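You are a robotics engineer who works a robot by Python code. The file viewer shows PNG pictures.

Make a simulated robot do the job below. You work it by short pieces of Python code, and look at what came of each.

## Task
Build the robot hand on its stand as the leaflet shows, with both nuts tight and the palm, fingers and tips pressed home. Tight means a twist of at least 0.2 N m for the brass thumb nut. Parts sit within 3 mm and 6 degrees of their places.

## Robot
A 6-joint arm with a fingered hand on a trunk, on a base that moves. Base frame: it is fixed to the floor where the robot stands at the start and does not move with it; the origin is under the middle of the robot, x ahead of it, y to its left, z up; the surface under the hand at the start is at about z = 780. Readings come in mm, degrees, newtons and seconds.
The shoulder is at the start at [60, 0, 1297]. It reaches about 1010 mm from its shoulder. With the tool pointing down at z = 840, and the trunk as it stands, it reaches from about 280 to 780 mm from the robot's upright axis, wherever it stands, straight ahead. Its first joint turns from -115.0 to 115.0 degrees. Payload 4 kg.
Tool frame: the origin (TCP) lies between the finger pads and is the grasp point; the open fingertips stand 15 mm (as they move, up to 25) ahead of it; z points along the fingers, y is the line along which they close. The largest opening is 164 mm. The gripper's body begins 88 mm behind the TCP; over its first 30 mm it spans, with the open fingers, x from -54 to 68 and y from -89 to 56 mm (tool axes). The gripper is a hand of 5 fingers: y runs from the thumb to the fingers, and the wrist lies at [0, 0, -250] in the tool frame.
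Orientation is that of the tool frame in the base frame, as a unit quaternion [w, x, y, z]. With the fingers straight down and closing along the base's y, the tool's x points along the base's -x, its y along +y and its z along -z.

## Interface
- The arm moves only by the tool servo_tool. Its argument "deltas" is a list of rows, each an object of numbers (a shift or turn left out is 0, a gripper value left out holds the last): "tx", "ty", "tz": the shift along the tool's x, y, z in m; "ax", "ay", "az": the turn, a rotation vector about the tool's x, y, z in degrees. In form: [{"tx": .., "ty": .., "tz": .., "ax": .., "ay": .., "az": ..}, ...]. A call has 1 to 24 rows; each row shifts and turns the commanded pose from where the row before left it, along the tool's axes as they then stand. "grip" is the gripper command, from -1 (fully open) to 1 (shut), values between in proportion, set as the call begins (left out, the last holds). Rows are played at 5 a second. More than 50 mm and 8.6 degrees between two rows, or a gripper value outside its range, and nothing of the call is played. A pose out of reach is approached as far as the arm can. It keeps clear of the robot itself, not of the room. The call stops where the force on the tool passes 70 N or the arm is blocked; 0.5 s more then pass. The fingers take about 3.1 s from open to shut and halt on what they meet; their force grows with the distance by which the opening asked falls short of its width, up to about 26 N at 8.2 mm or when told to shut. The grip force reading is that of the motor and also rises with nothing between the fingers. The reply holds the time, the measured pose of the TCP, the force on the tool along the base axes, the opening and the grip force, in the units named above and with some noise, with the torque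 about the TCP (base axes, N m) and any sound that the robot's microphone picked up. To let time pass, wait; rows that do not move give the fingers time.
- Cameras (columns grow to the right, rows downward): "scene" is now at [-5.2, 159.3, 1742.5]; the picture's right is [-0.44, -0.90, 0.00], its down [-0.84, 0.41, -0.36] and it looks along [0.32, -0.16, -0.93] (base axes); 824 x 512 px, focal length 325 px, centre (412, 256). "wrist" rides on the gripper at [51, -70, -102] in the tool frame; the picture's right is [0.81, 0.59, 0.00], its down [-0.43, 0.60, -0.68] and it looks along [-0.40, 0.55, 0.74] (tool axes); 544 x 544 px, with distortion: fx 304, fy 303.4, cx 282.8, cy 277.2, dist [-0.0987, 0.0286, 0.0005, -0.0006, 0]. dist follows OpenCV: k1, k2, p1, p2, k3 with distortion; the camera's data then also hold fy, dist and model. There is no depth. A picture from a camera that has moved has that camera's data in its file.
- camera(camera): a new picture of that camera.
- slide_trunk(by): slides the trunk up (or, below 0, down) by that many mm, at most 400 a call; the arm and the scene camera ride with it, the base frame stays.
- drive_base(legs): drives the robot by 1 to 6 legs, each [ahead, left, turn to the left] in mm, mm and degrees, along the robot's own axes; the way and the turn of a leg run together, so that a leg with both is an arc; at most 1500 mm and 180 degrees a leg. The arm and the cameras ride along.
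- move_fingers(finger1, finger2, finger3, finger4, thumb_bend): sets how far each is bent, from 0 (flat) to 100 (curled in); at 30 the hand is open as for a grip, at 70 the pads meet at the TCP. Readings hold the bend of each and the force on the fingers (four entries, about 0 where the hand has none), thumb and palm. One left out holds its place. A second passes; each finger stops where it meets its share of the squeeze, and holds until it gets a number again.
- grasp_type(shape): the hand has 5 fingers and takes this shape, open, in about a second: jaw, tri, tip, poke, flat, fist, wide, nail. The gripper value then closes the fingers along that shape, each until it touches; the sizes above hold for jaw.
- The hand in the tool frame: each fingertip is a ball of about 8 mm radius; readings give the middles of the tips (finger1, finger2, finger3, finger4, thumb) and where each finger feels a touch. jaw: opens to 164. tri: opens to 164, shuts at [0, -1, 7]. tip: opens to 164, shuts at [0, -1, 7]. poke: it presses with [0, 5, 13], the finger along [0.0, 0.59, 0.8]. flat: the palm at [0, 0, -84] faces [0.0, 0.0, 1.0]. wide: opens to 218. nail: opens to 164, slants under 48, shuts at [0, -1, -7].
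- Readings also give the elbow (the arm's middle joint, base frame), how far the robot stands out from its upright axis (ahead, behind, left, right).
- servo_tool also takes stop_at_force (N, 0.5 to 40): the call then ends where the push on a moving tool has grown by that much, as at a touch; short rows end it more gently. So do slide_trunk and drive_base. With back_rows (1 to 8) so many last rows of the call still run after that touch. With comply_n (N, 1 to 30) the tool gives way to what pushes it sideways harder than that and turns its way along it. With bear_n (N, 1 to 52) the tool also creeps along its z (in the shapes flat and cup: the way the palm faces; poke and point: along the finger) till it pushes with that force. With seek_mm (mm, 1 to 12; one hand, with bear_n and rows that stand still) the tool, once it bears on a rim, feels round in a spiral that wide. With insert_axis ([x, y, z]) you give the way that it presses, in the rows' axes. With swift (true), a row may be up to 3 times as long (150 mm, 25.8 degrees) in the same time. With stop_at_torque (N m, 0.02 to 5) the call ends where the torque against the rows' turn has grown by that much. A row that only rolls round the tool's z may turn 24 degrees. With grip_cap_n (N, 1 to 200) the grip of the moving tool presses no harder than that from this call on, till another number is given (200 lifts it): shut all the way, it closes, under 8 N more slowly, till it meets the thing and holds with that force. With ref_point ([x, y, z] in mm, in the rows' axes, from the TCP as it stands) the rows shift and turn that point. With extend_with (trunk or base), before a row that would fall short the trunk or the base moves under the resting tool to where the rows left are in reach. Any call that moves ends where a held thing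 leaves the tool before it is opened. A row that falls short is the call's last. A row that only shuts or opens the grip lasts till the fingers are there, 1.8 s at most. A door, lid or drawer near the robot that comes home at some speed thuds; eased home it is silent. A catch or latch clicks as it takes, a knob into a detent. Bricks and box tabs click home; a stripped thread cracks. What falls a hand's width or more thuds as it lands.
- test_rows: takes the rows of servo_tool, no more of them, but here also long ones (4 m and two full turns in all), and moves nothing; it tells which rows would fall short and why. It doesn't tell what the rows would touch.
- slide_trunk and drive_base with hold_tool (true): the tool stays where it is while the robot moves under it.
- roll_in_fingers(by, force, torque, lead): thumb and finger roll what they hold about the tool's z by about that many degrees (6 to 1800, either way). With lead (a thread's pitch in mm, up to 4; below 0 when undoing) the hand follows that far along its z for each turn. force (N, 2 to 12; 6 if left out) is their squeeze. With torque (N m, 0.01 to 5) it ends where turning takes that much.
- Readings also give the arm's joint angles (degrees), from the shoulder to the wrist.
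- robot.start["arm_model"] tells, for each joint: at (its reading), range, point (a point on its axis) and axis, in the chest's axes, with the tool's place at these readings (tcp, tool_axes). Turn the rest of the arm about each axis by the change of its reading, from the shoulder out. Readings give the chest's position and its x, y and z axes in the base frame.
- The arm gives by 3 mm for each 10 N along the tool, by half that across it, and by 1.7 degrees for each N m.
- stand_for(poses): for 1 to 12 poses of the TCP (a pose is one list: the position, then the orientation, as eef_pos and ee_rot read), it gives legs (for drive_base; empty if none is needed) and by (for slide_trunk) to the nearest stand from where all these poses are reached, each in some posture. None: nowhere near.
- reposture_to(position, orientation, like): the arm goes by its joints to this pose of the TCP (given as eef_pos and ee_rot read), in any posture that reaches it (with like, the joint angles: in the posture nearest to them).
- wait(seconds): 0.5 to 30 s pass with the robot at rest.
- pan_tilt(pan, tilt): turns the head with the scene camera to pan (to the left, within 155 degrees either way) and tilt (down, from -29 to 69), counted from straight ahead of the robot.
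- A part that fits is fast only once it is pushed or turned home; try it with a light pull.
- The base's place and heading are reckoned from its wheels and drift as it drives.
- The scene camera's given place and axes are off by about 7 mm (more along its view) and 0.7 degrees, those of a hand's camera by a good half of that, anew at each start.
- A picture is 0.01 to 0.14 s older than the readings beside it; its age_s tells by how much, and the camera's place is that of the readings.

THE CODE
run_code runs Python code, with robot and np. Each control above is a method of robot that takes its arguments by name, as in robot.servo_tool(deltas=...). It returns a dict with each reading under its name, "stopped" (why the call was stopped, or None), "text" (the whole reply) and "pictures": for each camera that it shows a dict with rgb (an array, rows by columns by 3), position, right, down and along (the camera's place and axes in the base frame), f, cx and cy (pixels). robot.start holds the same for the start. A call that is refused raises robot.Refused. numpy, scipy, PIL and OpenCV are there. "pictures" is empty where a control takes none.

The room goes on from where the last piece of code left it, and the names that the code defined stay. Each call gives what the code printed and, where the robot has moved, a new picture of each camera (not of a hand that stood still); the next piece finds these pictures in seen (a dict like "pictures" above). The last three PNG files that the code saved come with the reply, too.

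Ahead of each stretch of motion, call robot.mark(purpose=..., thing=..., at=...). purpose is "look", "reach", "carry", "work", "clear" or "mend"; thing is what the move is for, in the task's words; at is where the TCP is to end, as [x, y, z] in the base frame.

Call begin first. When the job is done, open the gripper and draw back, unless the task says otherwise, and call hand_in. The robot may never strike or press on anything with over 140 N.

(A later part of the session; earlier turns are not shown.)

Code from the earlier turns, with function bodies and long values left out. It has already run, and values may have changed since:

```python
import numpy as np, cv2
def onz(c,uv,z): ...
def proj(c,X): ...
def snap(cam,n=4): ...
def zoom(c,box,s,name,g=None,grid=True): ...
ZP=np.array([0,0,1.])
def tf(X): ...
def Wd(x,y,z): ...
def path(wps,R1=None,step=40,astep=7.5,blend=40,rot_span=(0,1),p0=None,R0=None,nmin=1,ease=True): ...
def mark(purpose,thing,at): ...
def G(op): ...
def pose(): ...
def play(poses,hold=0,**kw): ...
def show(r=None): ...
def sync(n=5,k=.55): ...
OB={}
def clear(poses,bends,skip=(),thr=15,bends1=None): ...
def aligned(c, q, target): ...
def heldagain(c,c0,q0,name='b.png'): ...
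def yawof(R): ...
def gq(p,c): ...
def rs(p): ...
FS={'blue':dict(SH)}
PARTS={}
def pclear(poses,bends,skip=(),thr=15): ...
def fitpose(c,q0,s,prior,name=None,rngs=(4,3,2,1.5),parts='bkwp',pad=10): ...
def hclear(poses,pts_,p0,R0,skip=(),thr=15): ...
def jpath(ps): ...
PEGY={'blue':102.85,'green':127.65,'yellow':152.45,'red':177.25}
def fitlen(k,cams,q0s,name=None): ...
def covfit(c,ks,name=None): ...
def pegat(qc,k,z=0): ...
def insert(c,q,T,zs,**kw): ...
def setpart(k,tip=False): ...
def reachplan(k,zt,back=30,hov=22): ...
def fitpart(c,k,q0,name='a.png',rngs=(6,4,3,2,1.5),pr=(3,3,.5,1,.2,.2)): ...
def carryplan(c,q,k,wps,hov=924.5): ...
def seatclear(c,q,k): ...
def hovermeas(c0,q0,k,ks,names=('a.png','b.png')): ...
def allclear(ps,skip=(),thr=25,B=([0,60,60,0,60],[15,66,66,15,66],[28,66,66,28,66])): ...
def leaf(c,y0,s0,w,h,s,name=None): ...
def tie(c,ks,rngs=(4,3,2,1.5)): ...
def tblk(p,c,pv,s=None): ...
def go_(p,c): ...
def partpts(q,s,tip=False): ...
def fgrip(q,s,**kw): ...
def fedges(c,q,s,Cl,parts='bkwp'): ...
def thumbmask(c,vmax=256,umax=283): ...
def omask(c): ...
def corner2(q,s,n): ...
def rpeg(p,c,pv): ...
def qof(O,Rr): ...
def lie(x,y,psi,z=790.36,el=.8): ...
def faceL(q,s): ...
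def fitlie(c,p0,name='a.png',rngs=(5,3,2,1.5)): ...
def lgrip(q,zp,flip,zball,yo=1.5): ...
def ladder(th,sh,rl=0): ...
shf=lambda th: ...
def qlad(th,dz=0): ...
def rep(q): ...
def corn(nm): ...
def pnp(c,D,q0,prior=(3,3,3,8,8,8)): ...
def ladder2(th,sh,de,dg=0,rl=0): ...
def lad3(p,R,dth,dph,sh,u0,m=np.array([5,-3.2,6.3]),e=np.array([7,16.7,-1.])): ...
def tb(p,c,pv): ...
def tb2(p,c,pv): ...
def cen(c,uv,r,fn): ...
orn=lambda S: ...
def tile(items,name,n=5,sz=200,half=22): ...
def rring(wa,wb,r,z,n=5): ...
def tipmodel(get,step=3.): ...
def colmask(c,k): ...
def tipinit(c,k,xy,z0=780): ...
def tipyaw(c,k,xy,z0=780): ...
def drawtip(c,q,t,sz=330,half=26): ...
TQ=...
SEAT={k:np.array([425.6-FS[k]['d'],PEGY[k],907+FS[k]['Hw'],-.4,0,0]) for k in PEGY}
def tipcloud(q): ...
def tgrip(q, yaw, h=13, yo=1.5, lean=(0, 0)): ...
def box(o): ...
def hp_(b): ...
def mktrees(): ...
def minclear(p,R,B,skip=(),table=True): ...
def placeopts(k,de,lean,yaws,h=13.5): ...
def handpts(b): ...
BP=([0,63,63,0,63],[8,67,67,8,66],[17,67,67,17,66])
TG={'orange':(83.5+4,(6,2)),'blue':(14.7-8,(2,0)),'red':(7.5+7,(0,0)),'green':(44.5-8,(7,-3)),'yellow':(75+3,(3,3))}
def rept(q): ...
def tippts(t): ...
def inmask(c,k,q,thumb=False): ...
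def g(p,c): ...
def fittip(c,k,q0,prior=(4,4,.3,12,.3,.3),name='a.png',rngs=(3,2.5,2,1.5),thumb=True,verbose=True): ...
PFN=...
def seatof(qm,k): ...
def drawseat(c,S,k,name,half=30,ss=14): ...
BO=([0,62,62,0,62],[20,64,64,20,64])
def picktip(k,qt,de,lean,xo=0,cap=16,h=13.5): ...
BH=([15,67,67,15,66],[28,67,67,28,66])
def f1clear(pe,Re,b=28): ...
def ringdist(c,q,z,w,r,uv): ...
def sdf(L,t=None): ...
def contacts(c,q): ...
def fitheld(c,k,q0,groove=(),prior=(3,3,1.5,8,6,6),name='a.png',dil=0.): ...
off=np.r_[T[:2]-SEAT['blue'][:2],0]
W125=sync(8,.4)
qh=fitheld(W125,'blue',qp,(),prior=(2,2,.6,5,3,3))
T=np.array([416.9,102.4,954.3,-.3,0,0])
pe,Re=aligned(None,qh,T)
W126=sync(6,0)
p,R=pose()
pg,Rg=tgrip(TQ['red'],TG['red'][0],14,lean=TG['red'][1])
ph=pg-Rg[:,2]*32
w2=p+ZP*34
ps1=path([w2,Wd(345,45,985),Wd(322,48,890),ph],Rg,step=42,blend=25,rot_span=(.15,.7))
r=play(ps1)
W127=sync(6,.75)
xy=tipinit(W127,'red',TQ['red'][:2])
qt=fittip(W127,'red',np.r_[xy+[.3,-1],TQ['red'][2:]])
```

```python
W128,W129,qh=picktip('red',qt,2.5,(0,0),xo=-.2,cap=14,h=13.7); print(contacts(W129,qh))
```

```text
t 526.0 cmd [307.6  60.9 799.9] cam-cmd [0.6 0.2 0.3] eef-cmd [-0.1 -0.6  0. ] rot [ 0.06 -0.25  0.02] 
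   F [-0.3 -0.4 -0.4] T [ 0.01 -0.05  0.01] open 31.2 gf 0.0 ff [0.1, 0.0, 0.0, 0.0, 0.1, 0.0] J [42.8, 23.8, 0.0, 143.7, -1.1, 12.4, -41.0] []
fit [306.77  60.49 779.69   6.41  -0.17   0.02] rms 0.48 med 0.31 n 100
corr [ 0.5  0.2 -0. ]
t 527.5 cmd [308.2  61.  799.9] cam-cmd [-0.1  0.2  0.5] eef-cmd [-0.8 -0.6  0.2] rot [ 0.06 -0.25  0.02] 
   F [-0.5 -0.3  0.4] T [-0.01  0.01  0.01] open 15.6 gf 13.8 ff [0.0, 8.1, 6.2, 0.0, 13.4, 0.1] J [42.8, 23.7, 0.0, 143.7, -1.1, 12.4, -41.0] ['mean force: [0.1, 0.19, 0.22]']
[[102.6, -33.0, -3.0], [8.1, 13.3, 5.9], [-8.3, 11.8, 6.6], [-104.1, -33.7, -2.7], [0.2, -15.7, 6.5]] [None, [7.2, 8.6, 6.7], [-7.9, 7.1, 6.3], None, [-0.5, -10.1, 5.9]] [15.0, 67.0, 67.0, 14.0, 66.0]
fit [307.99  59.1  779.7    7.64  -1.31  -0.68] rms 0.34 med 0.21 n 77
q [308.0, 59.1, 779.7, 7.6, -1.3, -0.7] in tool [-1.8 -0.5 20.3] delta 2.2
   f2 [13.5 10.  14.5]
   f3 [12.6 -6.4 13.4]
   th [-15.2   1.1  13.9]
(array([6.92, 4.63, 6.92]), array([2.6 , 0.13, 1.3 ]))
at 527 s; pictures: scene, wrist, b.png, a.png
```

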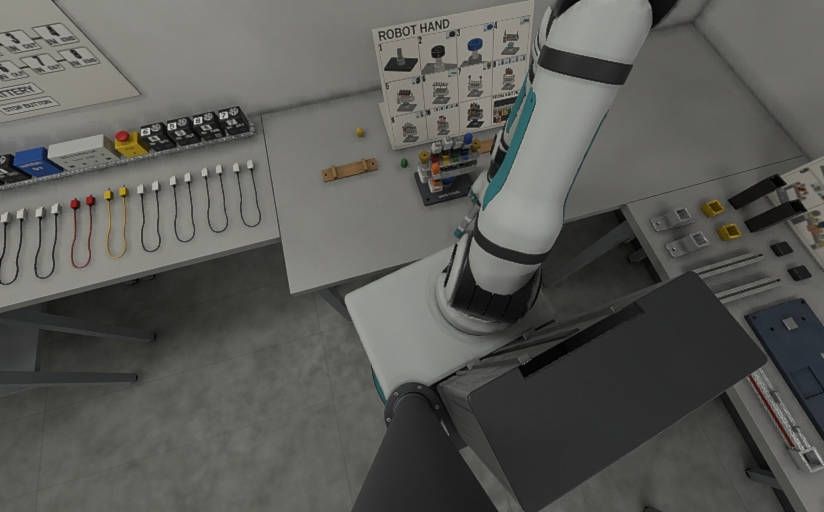

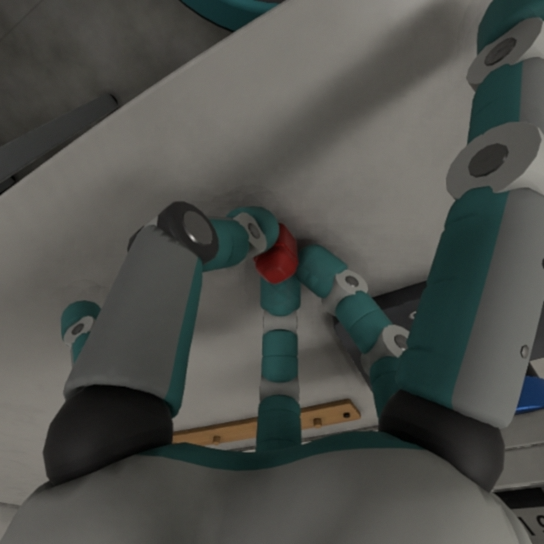

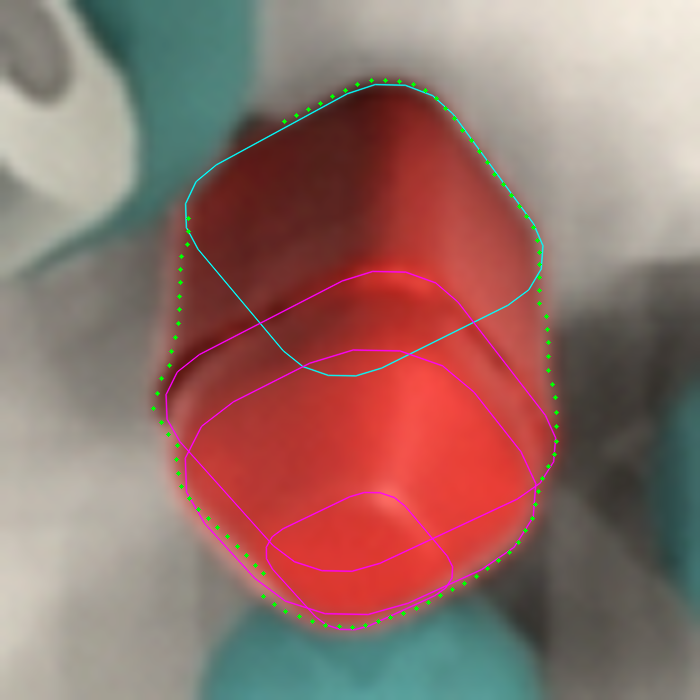

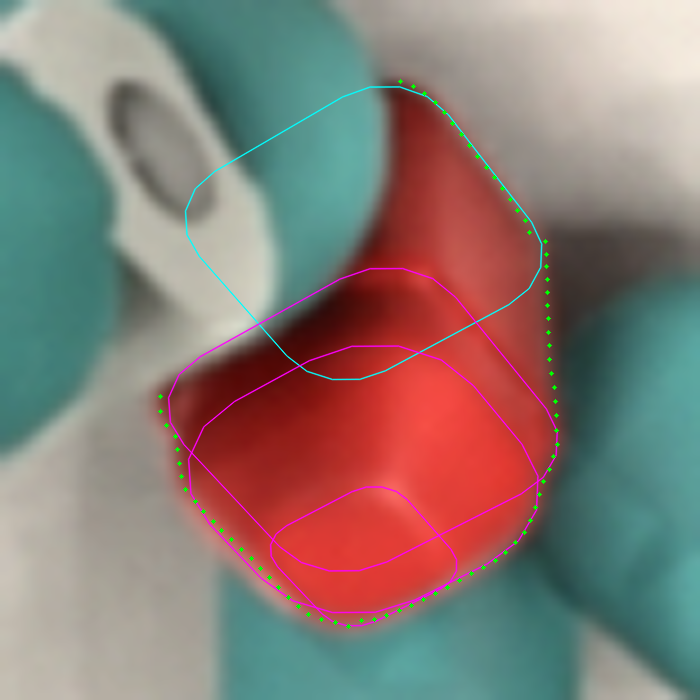

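```python
OB.pop('tip_red',None); c0=W129; q0=qh.copy(); q0[4:]*=.6
T=SEAT['red'].copy(); pe,Re=aligned(None,q0,T); p,R=pose(); ph=pe+ZP*30
ps=path([Wd(316,58,860),Wd(335,75,990),Wd(385,165,1030),Wd(*tf(pe)[:2],1028),ph],Re,step=44,blend=40,rot_span=(.2,.8))
print(len(ps),tf(pe).round(1),yawof(Re),allclear(ps,thr=22,B=BH))
print('end',minclear(pe,Re,([28,67,67,28,66],[20,67,67,20,66]),skip=('m_red',),table=False)[:4])
hc=hclear(ps,tipcloud(qh),p,R,thr=25); print('held',hc); J=jpath(ps); print(max(j[2] for j in J),J[::3])
assert min(v[0] for v in hc.values())>8 and min(v[0] for v in allclear(ps,thr=40,B=BH).values())>8 and max(j[2] for j in J)<=146
mark('carry','red tip',pe)
r=play(ps); show(r); print(r['fingertips'],r.get('touch'),r['bend'])
W130=sync(8,.6); qp=heldagain(W130,c0,q0); print(qp)
qh=fittip(W130,'red',qp,prior=(2,2,.3,5,1.5,1.5)); rept(qh); print(contacts(W130,qh))
def patches(c,ks,dx=0):
    for k in ks:
        m=cen(c,proj(c,Wd(407.7+dx,139.8+(k-1.5)*24.82,907)),20,PFN[k]); print(k,m.round(1),tf(onz(c,m,907)).round(2))
drawseat(W130,SEAT['red'],'red','b.png')
```

```text
10 [418.  178.8 986.5] 1.777854323206362 {'m_yellow': (20.4, 'f3.2')}
end [('m_yellow', (2.0, 'f3.2')), ('t_blue', (11.0, 'f4.2')), ('m_blue', (19.5, 'f4.2')), ('m_green', (25.5, 'f4.2'))]
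held {'m_yellow': (16.9, [418.0, 179.0, 1017.0]), 'm_red': (20.5, [418.0, 179.0, 1017.0])}
144 [[43, 21, 144, 0, 15, -42], [40, 2, 142, 0, 36, -37], [28, -8, 137, 1, 52, -20], [18, -1, 129, 1, 53, -10]]
t 530.1 cmd [ 418.   178.8 1016.5] cam-cmd [-0.7  2.3 -0.4] eef-cmd [-0.3  1.6  0.6] rot [ 0.02 -0.09  0.04] 
   F [-0.5 -0.8  0.1] T [-0.01 -0.   -0.02] open 15.0 gf 14.3 ff [0.0, 8.4, 6.2, 0.0, 14.0, 0.0] J [17.9, -2.0, 0.0, 129.6, 0.9, 52.8, -9.7] []
[[88.3, -28.6, 5.5], [8.8, 11.5, 7.5], [-8.3, 11.8, 6.6], [-99.0, -32.7, 0.3], [0.2, -15.7, 6.5]] [None, [7.3, 7.2, 6.7], [-8.2, 6.2, 6.4], None, [0.5, -10.0, 6.1]] [28.0, 67.0, 67.0, 17.0, 66.0]
[417.23 178.38 996.27  -0.42  -0.05   0.01]
fit [416.58 178.2  996.33  -0.81  -0.6    0.4 ] rms 0.3 med 0.12 n 73
q [416.6, 178.2, 996.3, -0.8, -0.6, 0.4] in tool [-1.9 -1.1 20.2] delta 2.6
   f2 [12.1 11.  13. ]
   f3 [13.2 -6.1 13.5]
   th [-14.7   1.2  13.7]
(array([6.35, 5.1 , 6.43]), array([ 2.2 , -0.12,  0.75]))
at 530 s; pictures: scene, wrist, a.png, b.png
```

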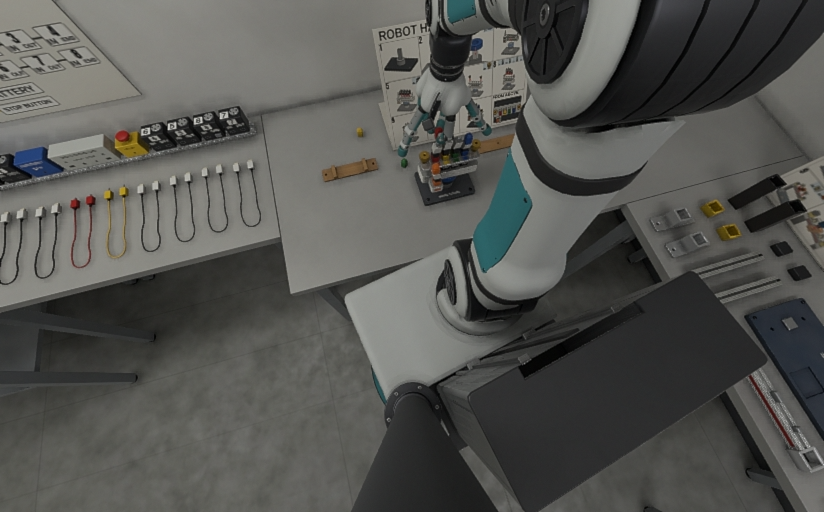

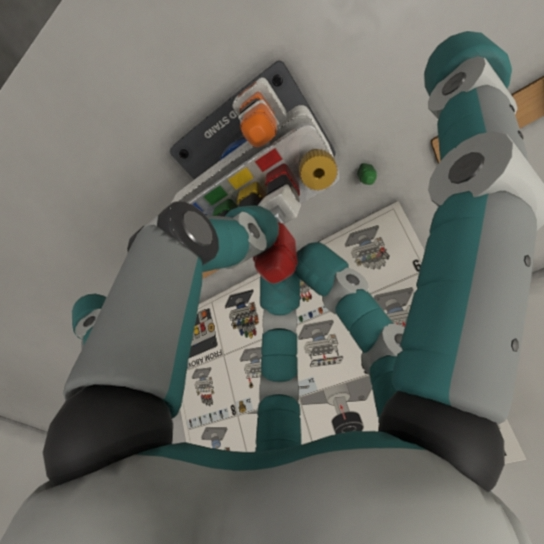

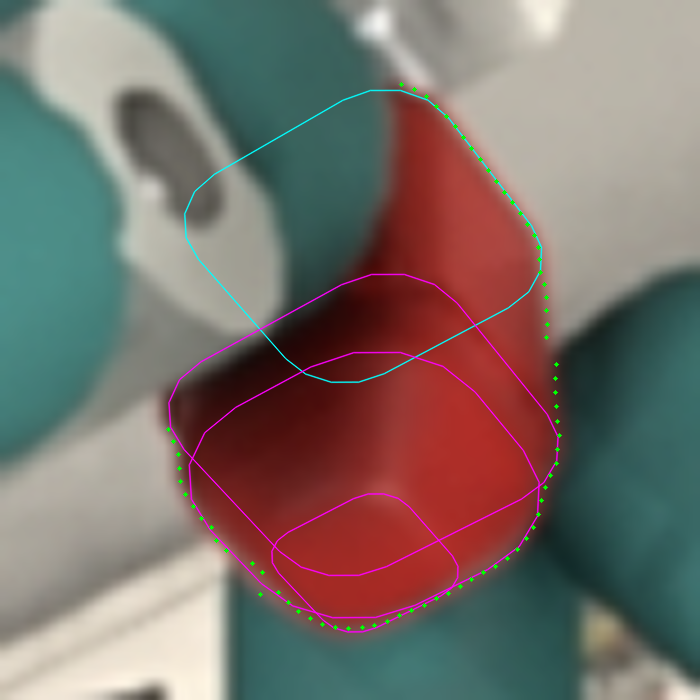

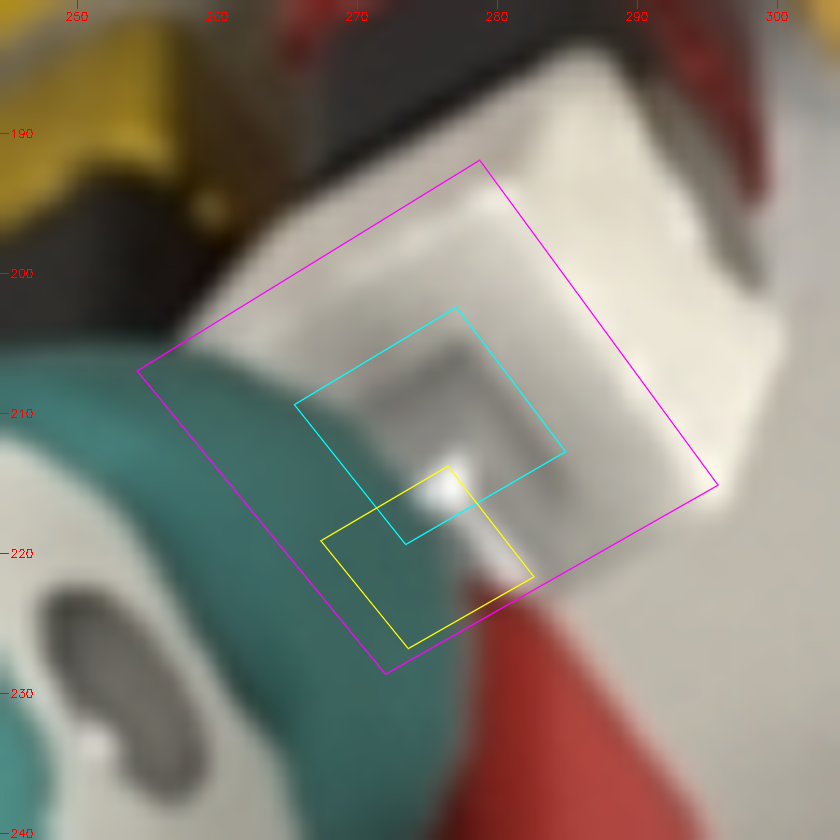

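```python
patches(W130,(2,3),.8)
qm=fitpose(thumbmask(dict(W130)),np.array([426.4,PEGY['red']-.2,907,-.4,0,0]),FS['red'],[3,3,.15,1,.15,.15],name='a.png',rngs=(2.5,2,1.5),pad=15)
S1=seatof(qm,'red'); print(S1); drawseat(W130,S1,'red','b.png')
```

```text
2 [240.5 178.3] [408.03 151.86 907.  ]
3 [268.2 159.8] [408.24 176.9  907.  ]
fit [425.93 177.18 907.01  -2.01  -0.03   0.02] rms 0.48 med 0.24 n 78
[417.89 177.49 966.23  -2.01  -0.03   0.02]
at 530 s; pictures: a.png, b.png
```

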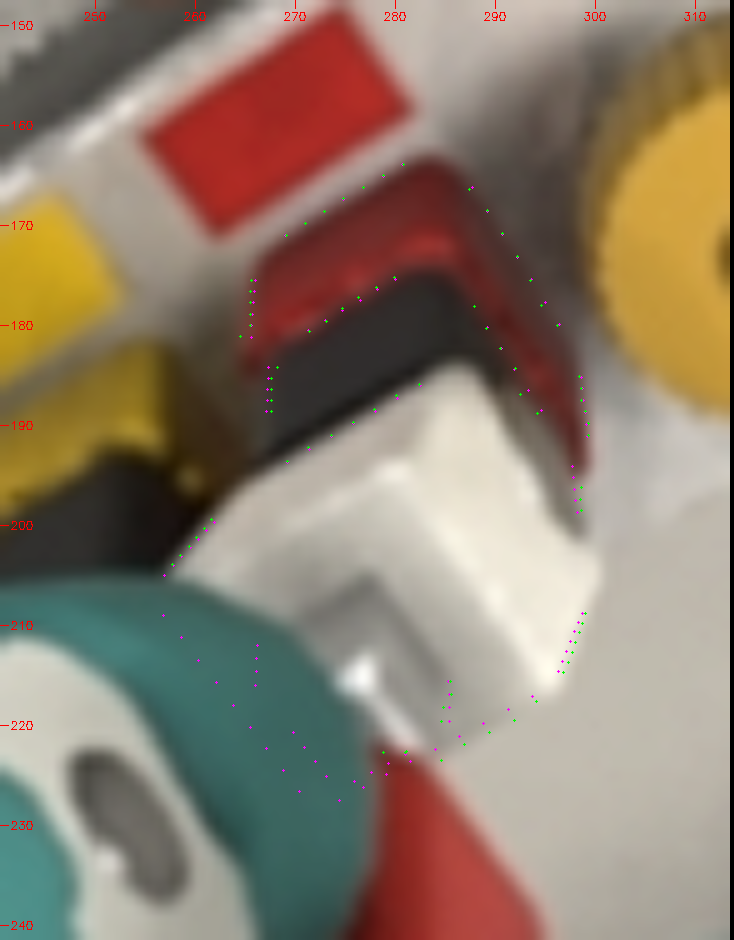

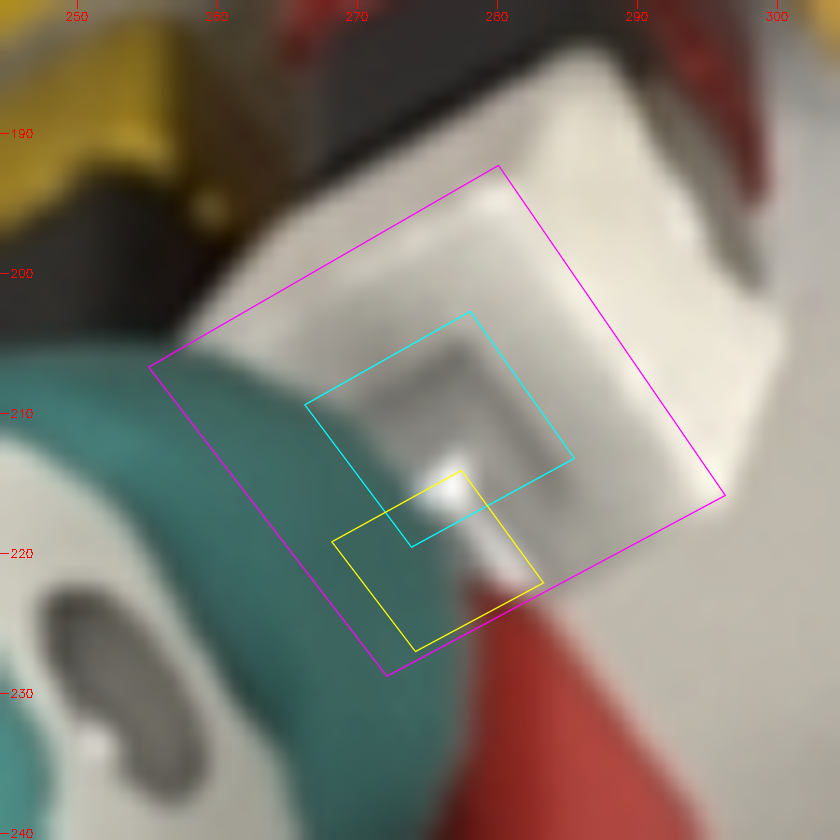

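```python
T=np.array([418.2,176.95,966.23,-.5,0,0]); qh[4:]*=.5
mark('work','red tip',aligned(None,qh,T)[0])
ZS=[25,19,14,11,8.5,6.5,4.5,2.5,.5,-1.5,-3.3,-5,-6.5,-8]
r=insert(W130,qh,T,ZS,stop_at_force=14); print(r.get('touch'))
W131=sync(6,0); zoom(W131,(210,170,340,300),7,'a.png');
```

```text
t 533.4 cmd [419.3 178.6 987. ] cam-cmd [ 0.5 -0.1 -0.3] eef-cmd [-0.4 -0.6  0.3] rot [0.07 0.06 0.26] 
   F [-1.2  0.1  4.4] T [0.   0.03 0.03] open 16.0 gf 14.5 ff [0.1, 8.7, 7.2, 0.0, 16.7, 0.1] J [18.4, 1.4, 0.0, 130.9, 1.5, 48.0, -10.7] ['heard: snap', "stopped in row 14: the force on the tool changed by as much as was asked; the commanded pose now lies on the row's line, as far along as the tool got"]
  height over seat 0.5 meas 0.5 [[8.4, 11.5, 6.4], [-8.3, 11.8, 6.6]] [0.2, -15.7, 6.5]
[None, [7.3, 7.2, 5.9], [-7.9, 5.7, 5.2], None, [-0.8, -11.0, 6.2]]
at 533 s; pictures: scene, wrist, a.png
```

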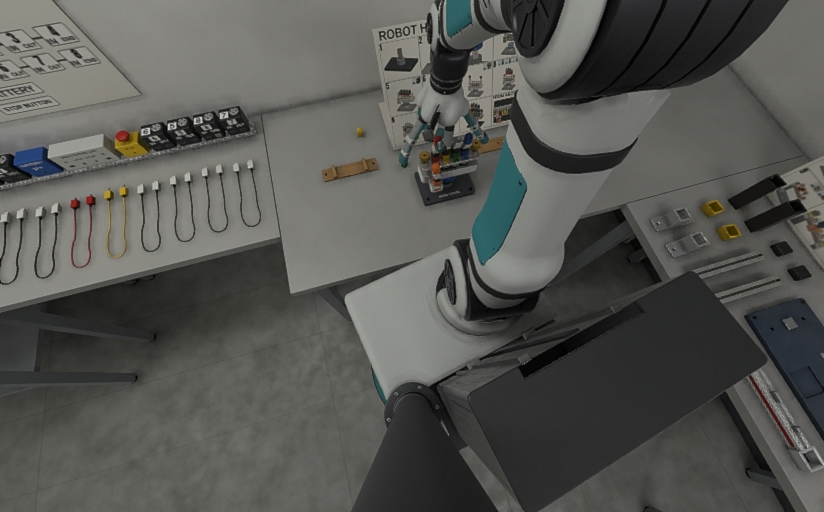

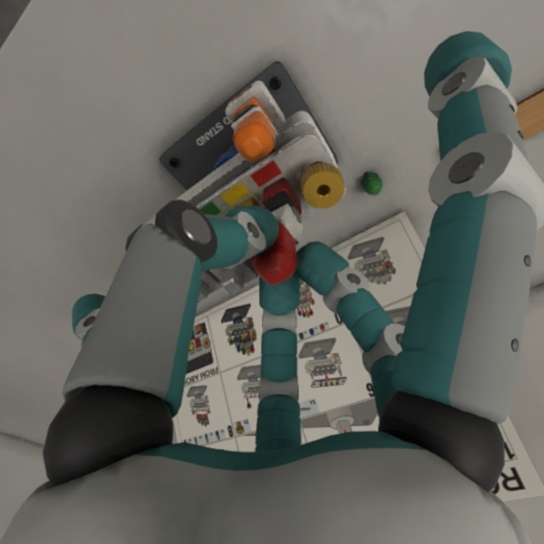

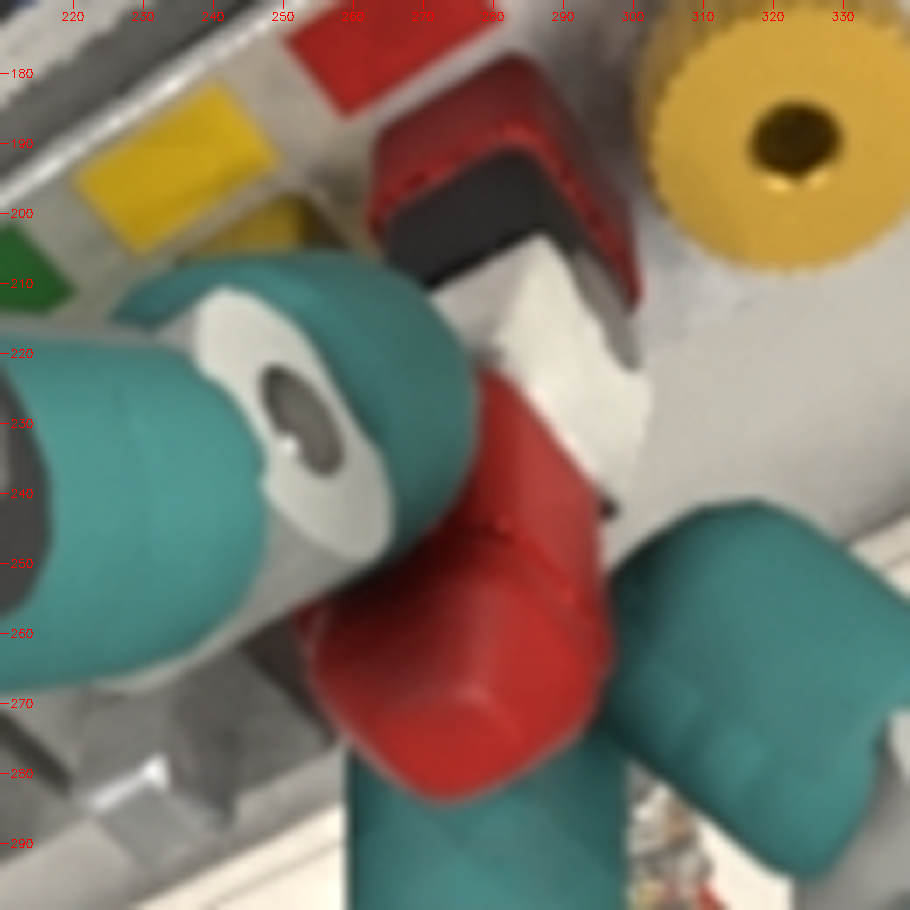

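```python
PARTS['t_red']=tipcloud(SEAT['red']); mktrees()
qg=fittip(W131,'green',np.r_[tipinit(W131,'green',(518,232)),780,44.5,0,0],prior=(4,4,.1,1,.1,.1),name=None,thumb=False)
TQ['green']=np.array([518.,232.3,780,44.5,0,0])
for ln in((6,-3),(7,-4),(8,-4),(8,-5),(9,-5),(9,-6),(10,-4),(7,-6)):
    pg,Rg=tgrip(TQ['green'],42,13.7,lean=ln); print(ln,minclear(pg,Rg,BP,skip=('tip_green',))[:5])
```

```text
fit [516.67 231.93 780.    44.55   0.    -0.  ] rms 0.15 med 0.1 n 46
(6, -3) [('nut1', (-2.1, 'cam')), ('cover', (2.0, 'cam')), ('table', (9.6, 'f1.2')), ('leaflet', (10.3, 'f3.0')), ('palm', (13.5, 'f5.0'))]
(7, -4) [('nut1', (0.9, 'cam')), ('cover', (4.8, 'cam')), ('table', (8.4, 'f1.2')), ('leaflet', (10.1, 'f3.0')), ('palm', (13.6, 'f5.0'))]
(8, -4) [('nut1', (2.5, 'cam')), ('cover', (6.5, 'cam')), ('table', (8.9, 'f1.2')), ('leaflet', (9.1, 'f3.0')), ('plate', (14.1, 'f5.2'))]
(8, -5) [('nut1', (3.9, 'cam')), ('table', (7.2, 'f1.2')), ('cover', (7.6, 'cam')), ('leaflet', (9.8, 'f3.0')), ('palm', (13.7, 'f5.0'))]
(9, -5) [('nut1', (5.4, 'cam')), ('table', (7.7, 'f1.2')), ('leaflet', (8.9, 'f3.0')), ('cover', (9.3, 'cam')), ('plate', (14.3, 'f5.2'))]
(9, -6) [('table', (6.0, 'f1.2')), ('nut1', (6.8, 'cam')), ('leaflet', (9.6, 'f3.0')), ('cover', (10.3, 'cam')), ('palm', (13.7, 'f5.0'))]
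(10, -4) [('nut1', (5.9, 'cam')), ('leaflet', (7.2, 'f3.0')), ('cover', (9.9, 'cam')), ('table', (9.9, 'f1.2')), ('plate', (14.6, 'f5.2'))]
(7, -6) [('nut1', (3.8, 'cam')), ('table', (5.0, 'f1.2')), ('cover', (7.0, 'cam')), ('leaflet', (11.6, 'f3.0')), ('palm', (12.3, 'f5.0'))]
at 533 s; pictures: none, as the robot has not moved
```

```python
p,R=pose(); TG['green']=(42,(8,-5)); pg,Rg=tgrip(TQ['green'],42,13.7,lean=TG['green'][1]); ph=pg-Rg[:,2]*32
w2=p+ZP*34
ps1=path([w2,Wd(490,245,1025),pg-Rg[:,2]*150,ph],Rg,step=42,blend=30,rot_span=(.15,.6))
print(len(ps1),[tf(a).round().tolist() for a,b in ps1])
print(allclear([(p,R)]+ps1,thr=25,B=BO[:1])); print(allclear([(ph,Rg),(pg,Rg)],thr=25,B=BO[:1]));print(jpath(ps1+[(pg,Rg)])[::3])
print(pclear(ps1,[0,62,62,0,62],thr=25),clear(ps1,[0,62,62,0,62],thr=25))
```

```text
14 [[419.0, 179.0, 996.0], [423.0, 182.0, 1015.0], [441.0, 199.0, 1022.0], [460.0, 217.0, 1023.0], [479.0, 234.0, 1022.0], [496.0, 247.0, 1009.0], [508.0, 251.0, 986.0], [518.0, 255.0, 963.0], [524.0, 255.0, 938.0], [525.0, 252.0, 912.0], [523.0, 248.0, 886.0], [522.0, 244.0, 861.0], [521.0, 241.0, 840.0], [521.0, 239.0, 831.0]]
{'m_yellow': (5.2, 'f3.2'), 't_red': (5.4, 'f5.2'), 'm_red': (10.7, 'f3.2'), 'nut1': (12.1, 'cam'), 'cover': (14.2, 'f5.0'), 'palm': (14.9, 'f5.0'), 'tip_green': (15.3, 'f5.2'), 'm_green': (24.7, 'f3.2')}
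{'tip_green': (3.8, 'f5.2'), 'nut1': (3.9, 'cam'), 'cover': (7.6, 'cam'), 'leaflet': (11.6, 'f3.0'), 'plate': (12.8, 'f5.2'), 'palm': (12.9, 'f5.0')}
[[18, 1, 131, 1, 49, -10], [11, 4, 122, -1, 55, -11], [4, 16, 113, -8, 55, -21], [2, 26, 112, -12, 47, -26], [4, 34, 112, -14, 38, -24]]
{'m_red': (15.0, 'f5.2', [419.0, 179.0, 996.0]), 'm_yellow': (9.9, 'f3.2', [419.0, 179.0, 996.0]), 't_red': (6.1, 'f5.2', [419.0, 179.0, 996.0])} {'cover': (14.2, 'f5.0', [522.0, 242.0, 847.0]), 'palm': (14.9, 'f5.0', [521.0, 239.0, 831.0]), 'nut1': (12.1, 'cam', [521.0, 239.0, 831.0]), 'tip_green': (15.3, 'f5.2', [521.0, 239.0, 831.0])}
at 533 s; pictures: none, as the robot has not moved
```

```python
mark('clear','red tip',w2)
r=play([],1,grip=G(31)); print(r['opening'],r['finger forces'],r['bend'])
mark('reach','green tip',pg)
r=play(ps1); show(r)
W132=sync(6,.75)
xy=tipinit(W132,'green',TQ['green'][:2]); print(xy)
qt=fittip(W132,'green',np.r_[xy+[1,-.7],TQ['green'][2:]])
S=snap('scene',4); zoom(S,(370,80,490,210),8,'b.png');
```

```text
31.4 [0.0, 0.0, 0.0, 0.1, 0.1, 0.0] [9.0, 62.0, 63.0, 0.0, 62.0]
t 538.9 cmd [520.8 239.4 831.5] cam-cmd [ 2.8  1.2 -1.2] eef-cmd [ 0.9 -1.7 -1.2] rot [-0.19  0.02  0.22] 
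   F [ 0.1  0.9 -0.4] T [-0.01 -0.    0.01] open 31.5 gf 0.0 ff [0.0, 0.0, 0.0, 0.1, 0.0, 0.0] J [4.3, 34.7, 0.0, 112.6, -14.3, 36.9, -23.8] []
[517.58 234.71]
fit [517.94 233.32 779.83  44.51  -0.03  -0.16] rms 0.49 med 0.32 n 55
at 539 s; pictures: scene, wrist, a.png, b.png
```

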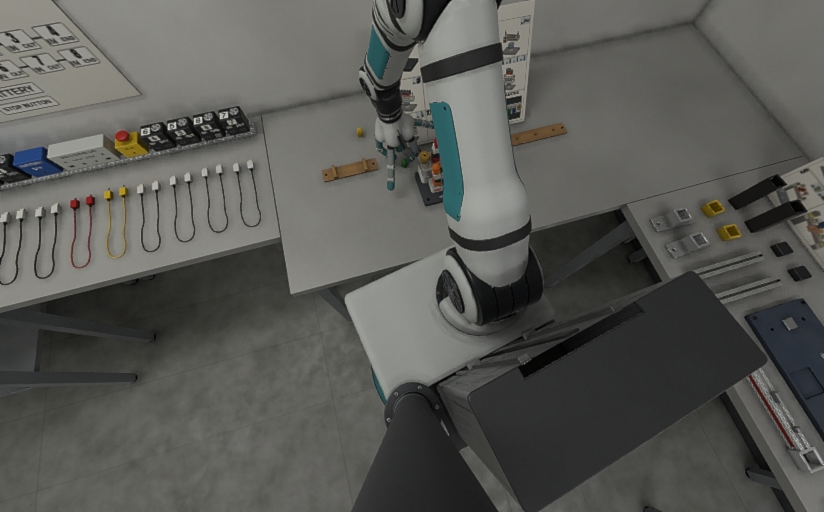

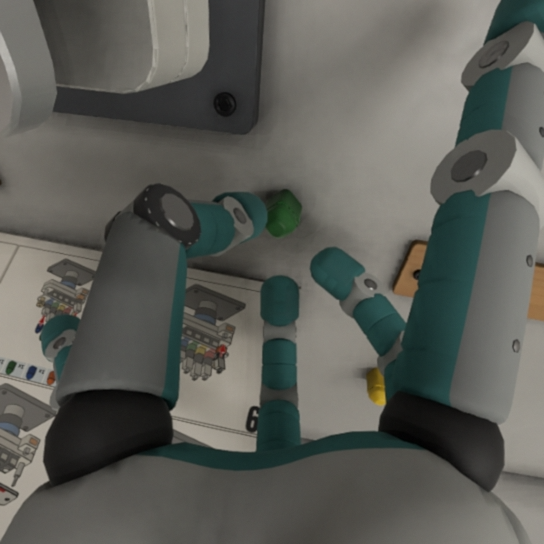

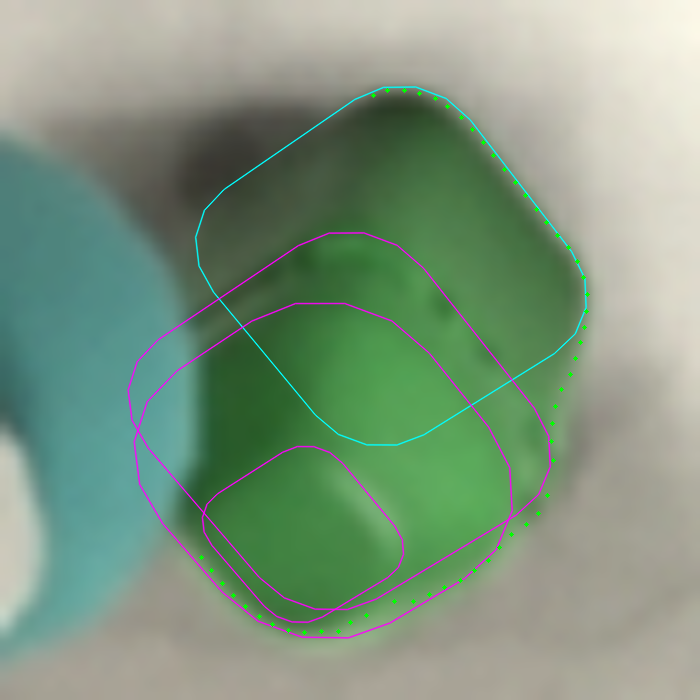

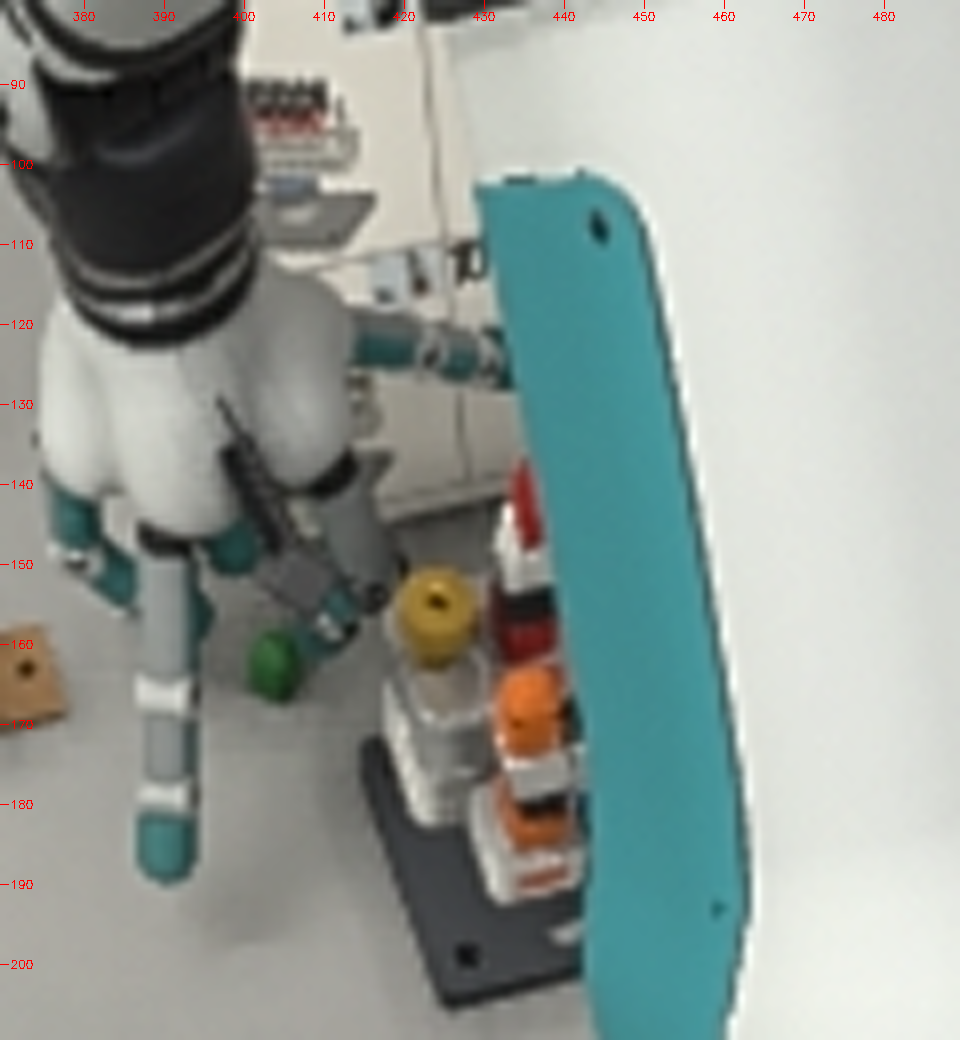

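```python
W133,W134,qh=picktip('green',qt,-2.2,(8,-5),xo=0.,cap=14,h=13.7); print(contacts(W134,qh))
```

```text
t 540.2 cmd [519.3 235.3 799.7] cam-cmd [-0.8 -0.2 -0.9] eef-cmd [ 0.6 -0.8 -0. ] rot [-0.12  0.04  0.02] 
   F [-0.1 -0.2 -0.4] T [-0.02 -0.01 -0.02] open 31.5 gf 0.1 ff [0.0, 0.0, 0.1, 0.0, 0.0, 0.0] J [4.7, 38.4, 0.0, 112.5, -15.9, 33.4, -22.9] []
fit [517.93 233.53 779.87  45.07  -0.1   -0.12] rms 0.55 med 0.2 n 80
corr [0.1 0.5 0.2]
t 541.6 cmd [519.3 235.6 799.8] cam-cmd [ 0.4 -0.2 -0.2] eef-cmd [-0.4  0.4 -0.4] rot [-0.14  0.03  0.03] 
   F [ 0.2  0.1 -0.1] T [0.01 0.01 0.02] open 16.9 gf 13.6 ff [0.0, 6.7, 7.4, 0.0, 13.6, 0.1] J [4.6, 38.3, 0.0, 112.5, -15.8, 33.4, -22.8] ['mean force: [-0.14, 0.26, 0.51]']
[[102.1, -33.7, -1.6], [8.2, 12.6, 5.9], [-9.7, 14.0, 6.1], [-106.0, -34.4, -4.9], [-0.9, -14.2, 6.2]] [None, [7.9, 8.2, 6.5], [-7.5, 9.4, 7.2], None, [-0.1, -9.1, 6.2]] [14.0, 67.0, 66.0, 12.0, 66.0]
fit [518.54 234.13 779.85  42.14  -1.48   5.01] rms 0.58 med 0.37 n 76
q [518.5, 234.1, 779.9, 42.1, -1.5, 5.0] in tool [ 1.1  1.2 19.9] delta -0.2
   f2 [12.2  8.7 12.3]
   f3 [13.5 -9.1 14.3]
   th [-14.6  -0.2  14.7]
(array([5.06, 6.49, 6.36]), array([1.37, 1.41, 1.27]))
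at 542 s; pictures: scene, wrist, b.png, a.png
```

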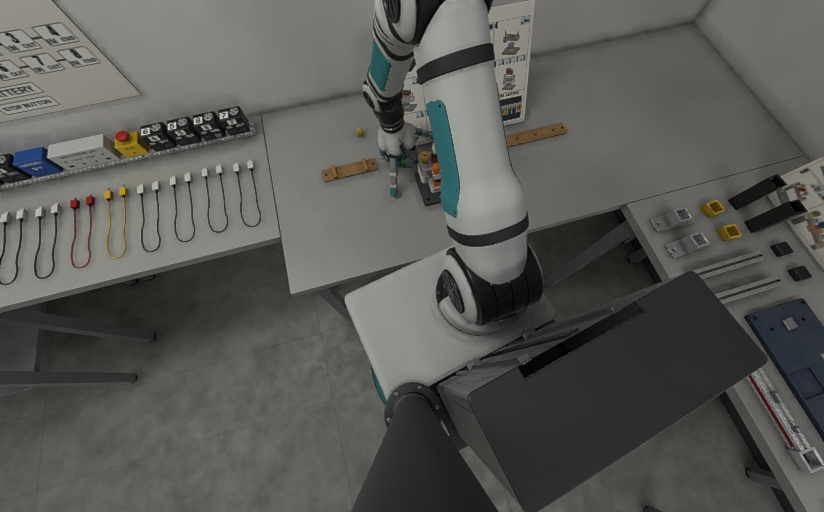

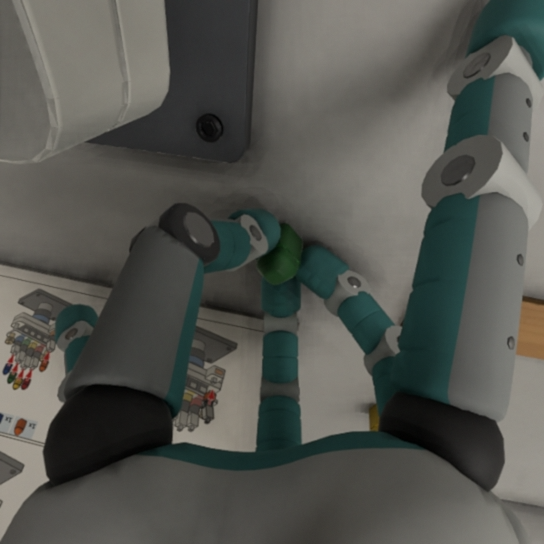

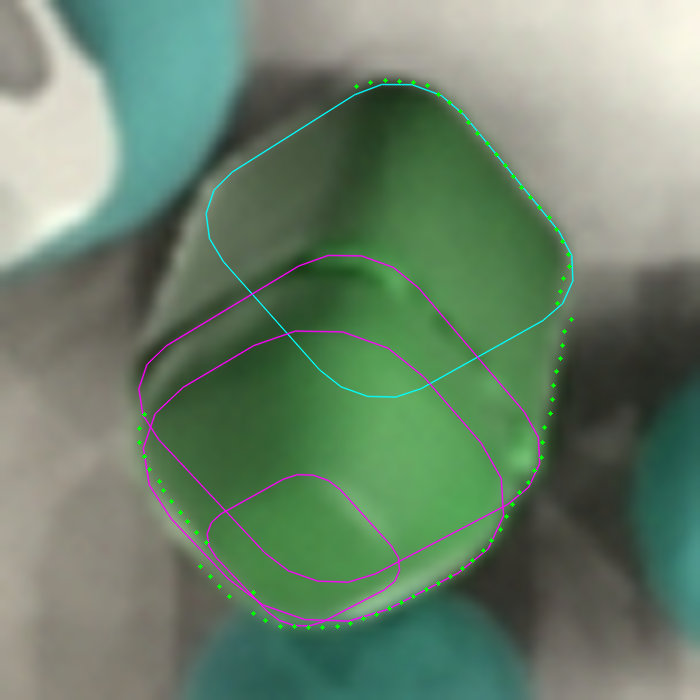

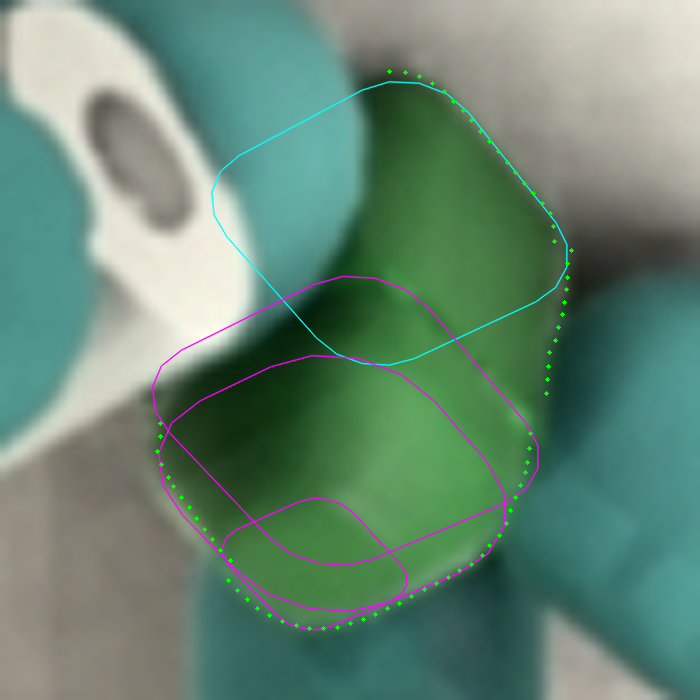

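```python
OB.pop('tip_green',None); c0=W134; q0=qh.copy(); q0[3]=43; q0[4:]*=.8
T=SEAT['green'].copy(); pe,Re=aligned(None,q0,T); p,R=pose(); ph=pe+ZP*30
ps=path([p-R[:,2]*150,Wd(490,215,1035),Wd(430,138,1036),ph],Re,step=44,blend=35,rot_span=(.42,.9))
print(len(ps),tf(pe).round(1),yawof(Re),tf(Re[:,2]).round(2)); ac=allclear(ps,thr=25,B=BH); print(ac)
print('end',minclear(pe,Re,([28,67,67,28,66],[20,67,67,20,66]),skip=('m_green',),table=False)[:4])
hc=hclear(ps,tipcloud(qh),p,R,thr=25); print('held',hc); J=jpath(ps); print(max(j[2] for j in J),J[::3])
assert min(v[0] for v in hc.values())>8 and min(v[0] for v in ac.values())>4 and max(j[2] for j in J)<=146
mark('carry','green tip',pe)
r=play(ps); show(r); print(r['fingertips'],r.get('touch'),r['bend'])
W135=sync(8,.6); qp=heldagain(W135,c0,q0); print(qp)
qh=fittip(W135,'green',qp,prior=(2,2,.3,5,1.5,1.5)); rept(qh); print(contacts(W135,qh))
drawseat(W135,SEAT['green'],'green','b.png')
```

```text
14 [417.9 128.9 989.3] -1.6324536983337254 [-0.08 -0.12 -0.99]
{'nut1': (6.3, 'cam'), 'cover': (13.9, 'cam'), 'palm': (16.6, 'f5.0'), 'm_yellow': (20.1, 'f2.2'), 'leaflet': (20.9, 'f3.0'), 'm_green': (23.9, 'f2.2'), 'plate': (24.1, 'f5.2')}
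end [('m_yellow', (0.5, 'f2.2')), ('t_blue', (4.5, 'f3.2')), ('m_blue', (15.4, 'f3.2')), ('t_red', (21.2, 'f2.2'))]
held {'m_yellow': (19.0, [418.0, 129.0, 1019.0]), 'm_green': (20.5, [418.0, 129.0, 1019.0]), 't_blue': (22.5, [418.0, 129.0, 1019.0])}
126 [[4, 38, 112, -15, 35, -23], [3, 28, 112, -12, 44, -25], [3, 18, 112, -10, 54, -22], [10, 8, 116, -9, 60, -7], [19, 2, 125, -9, 57, -2]]
t 545.0 cmd [ 417.9  128.9 1019.3] cam-cmd [0.1 1.5 0.6] eef-cmd [-0.1  0.8  0.2] rot [ 0.06 -0.04 -0.07] 
   F [ 0.5 -0.6  1. ] T [0.02 0.02 0.  ] open 15.8 gf 14.2 ff [0.0, 6.4, 8.5, 0.0, 14.5, 0.0] J [20.2, 1.1, 0.0, 126.2, -8.8, 56.3, -3.2] []
[[88.5, -28.8, 5.3], [8.2, 12.6, 5.9], [-10.0, 12.6, 6.4], [-99.3, -32.1, 0.3], [-0.9, -14.2, 6.2]] [None, [7.8, 7.7, 6.6], [-8.1, 7.8, 6.7], None, [-0.6, -8.9, 6.2]] [27.0, 67.0, 66.0, 17.0, 66.0]
[417.59 128.36 999.68  -0.36  -0.02   0.04]
fit [416.65 128.29 999.73  -1.42   0.05   0.1 ] rms 0.37 med 0.18 n 77
q [416.7, 128.3, 999.7, -1.4, 0.1, 0.1] in tool [ 1.1  0.3 19.9] delta -0.2
   f2 [13.2  8.7 12.1]
   f3 [13.3 -9.4 13.8]
   th [-13.5  -0.3  14.8]
(array([6.05, 6.42, 5.2 ]), array([ 1.71,  1.37, -0.09]))
at 545 s; pictures: scene, wrist, a.png, b.png
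```

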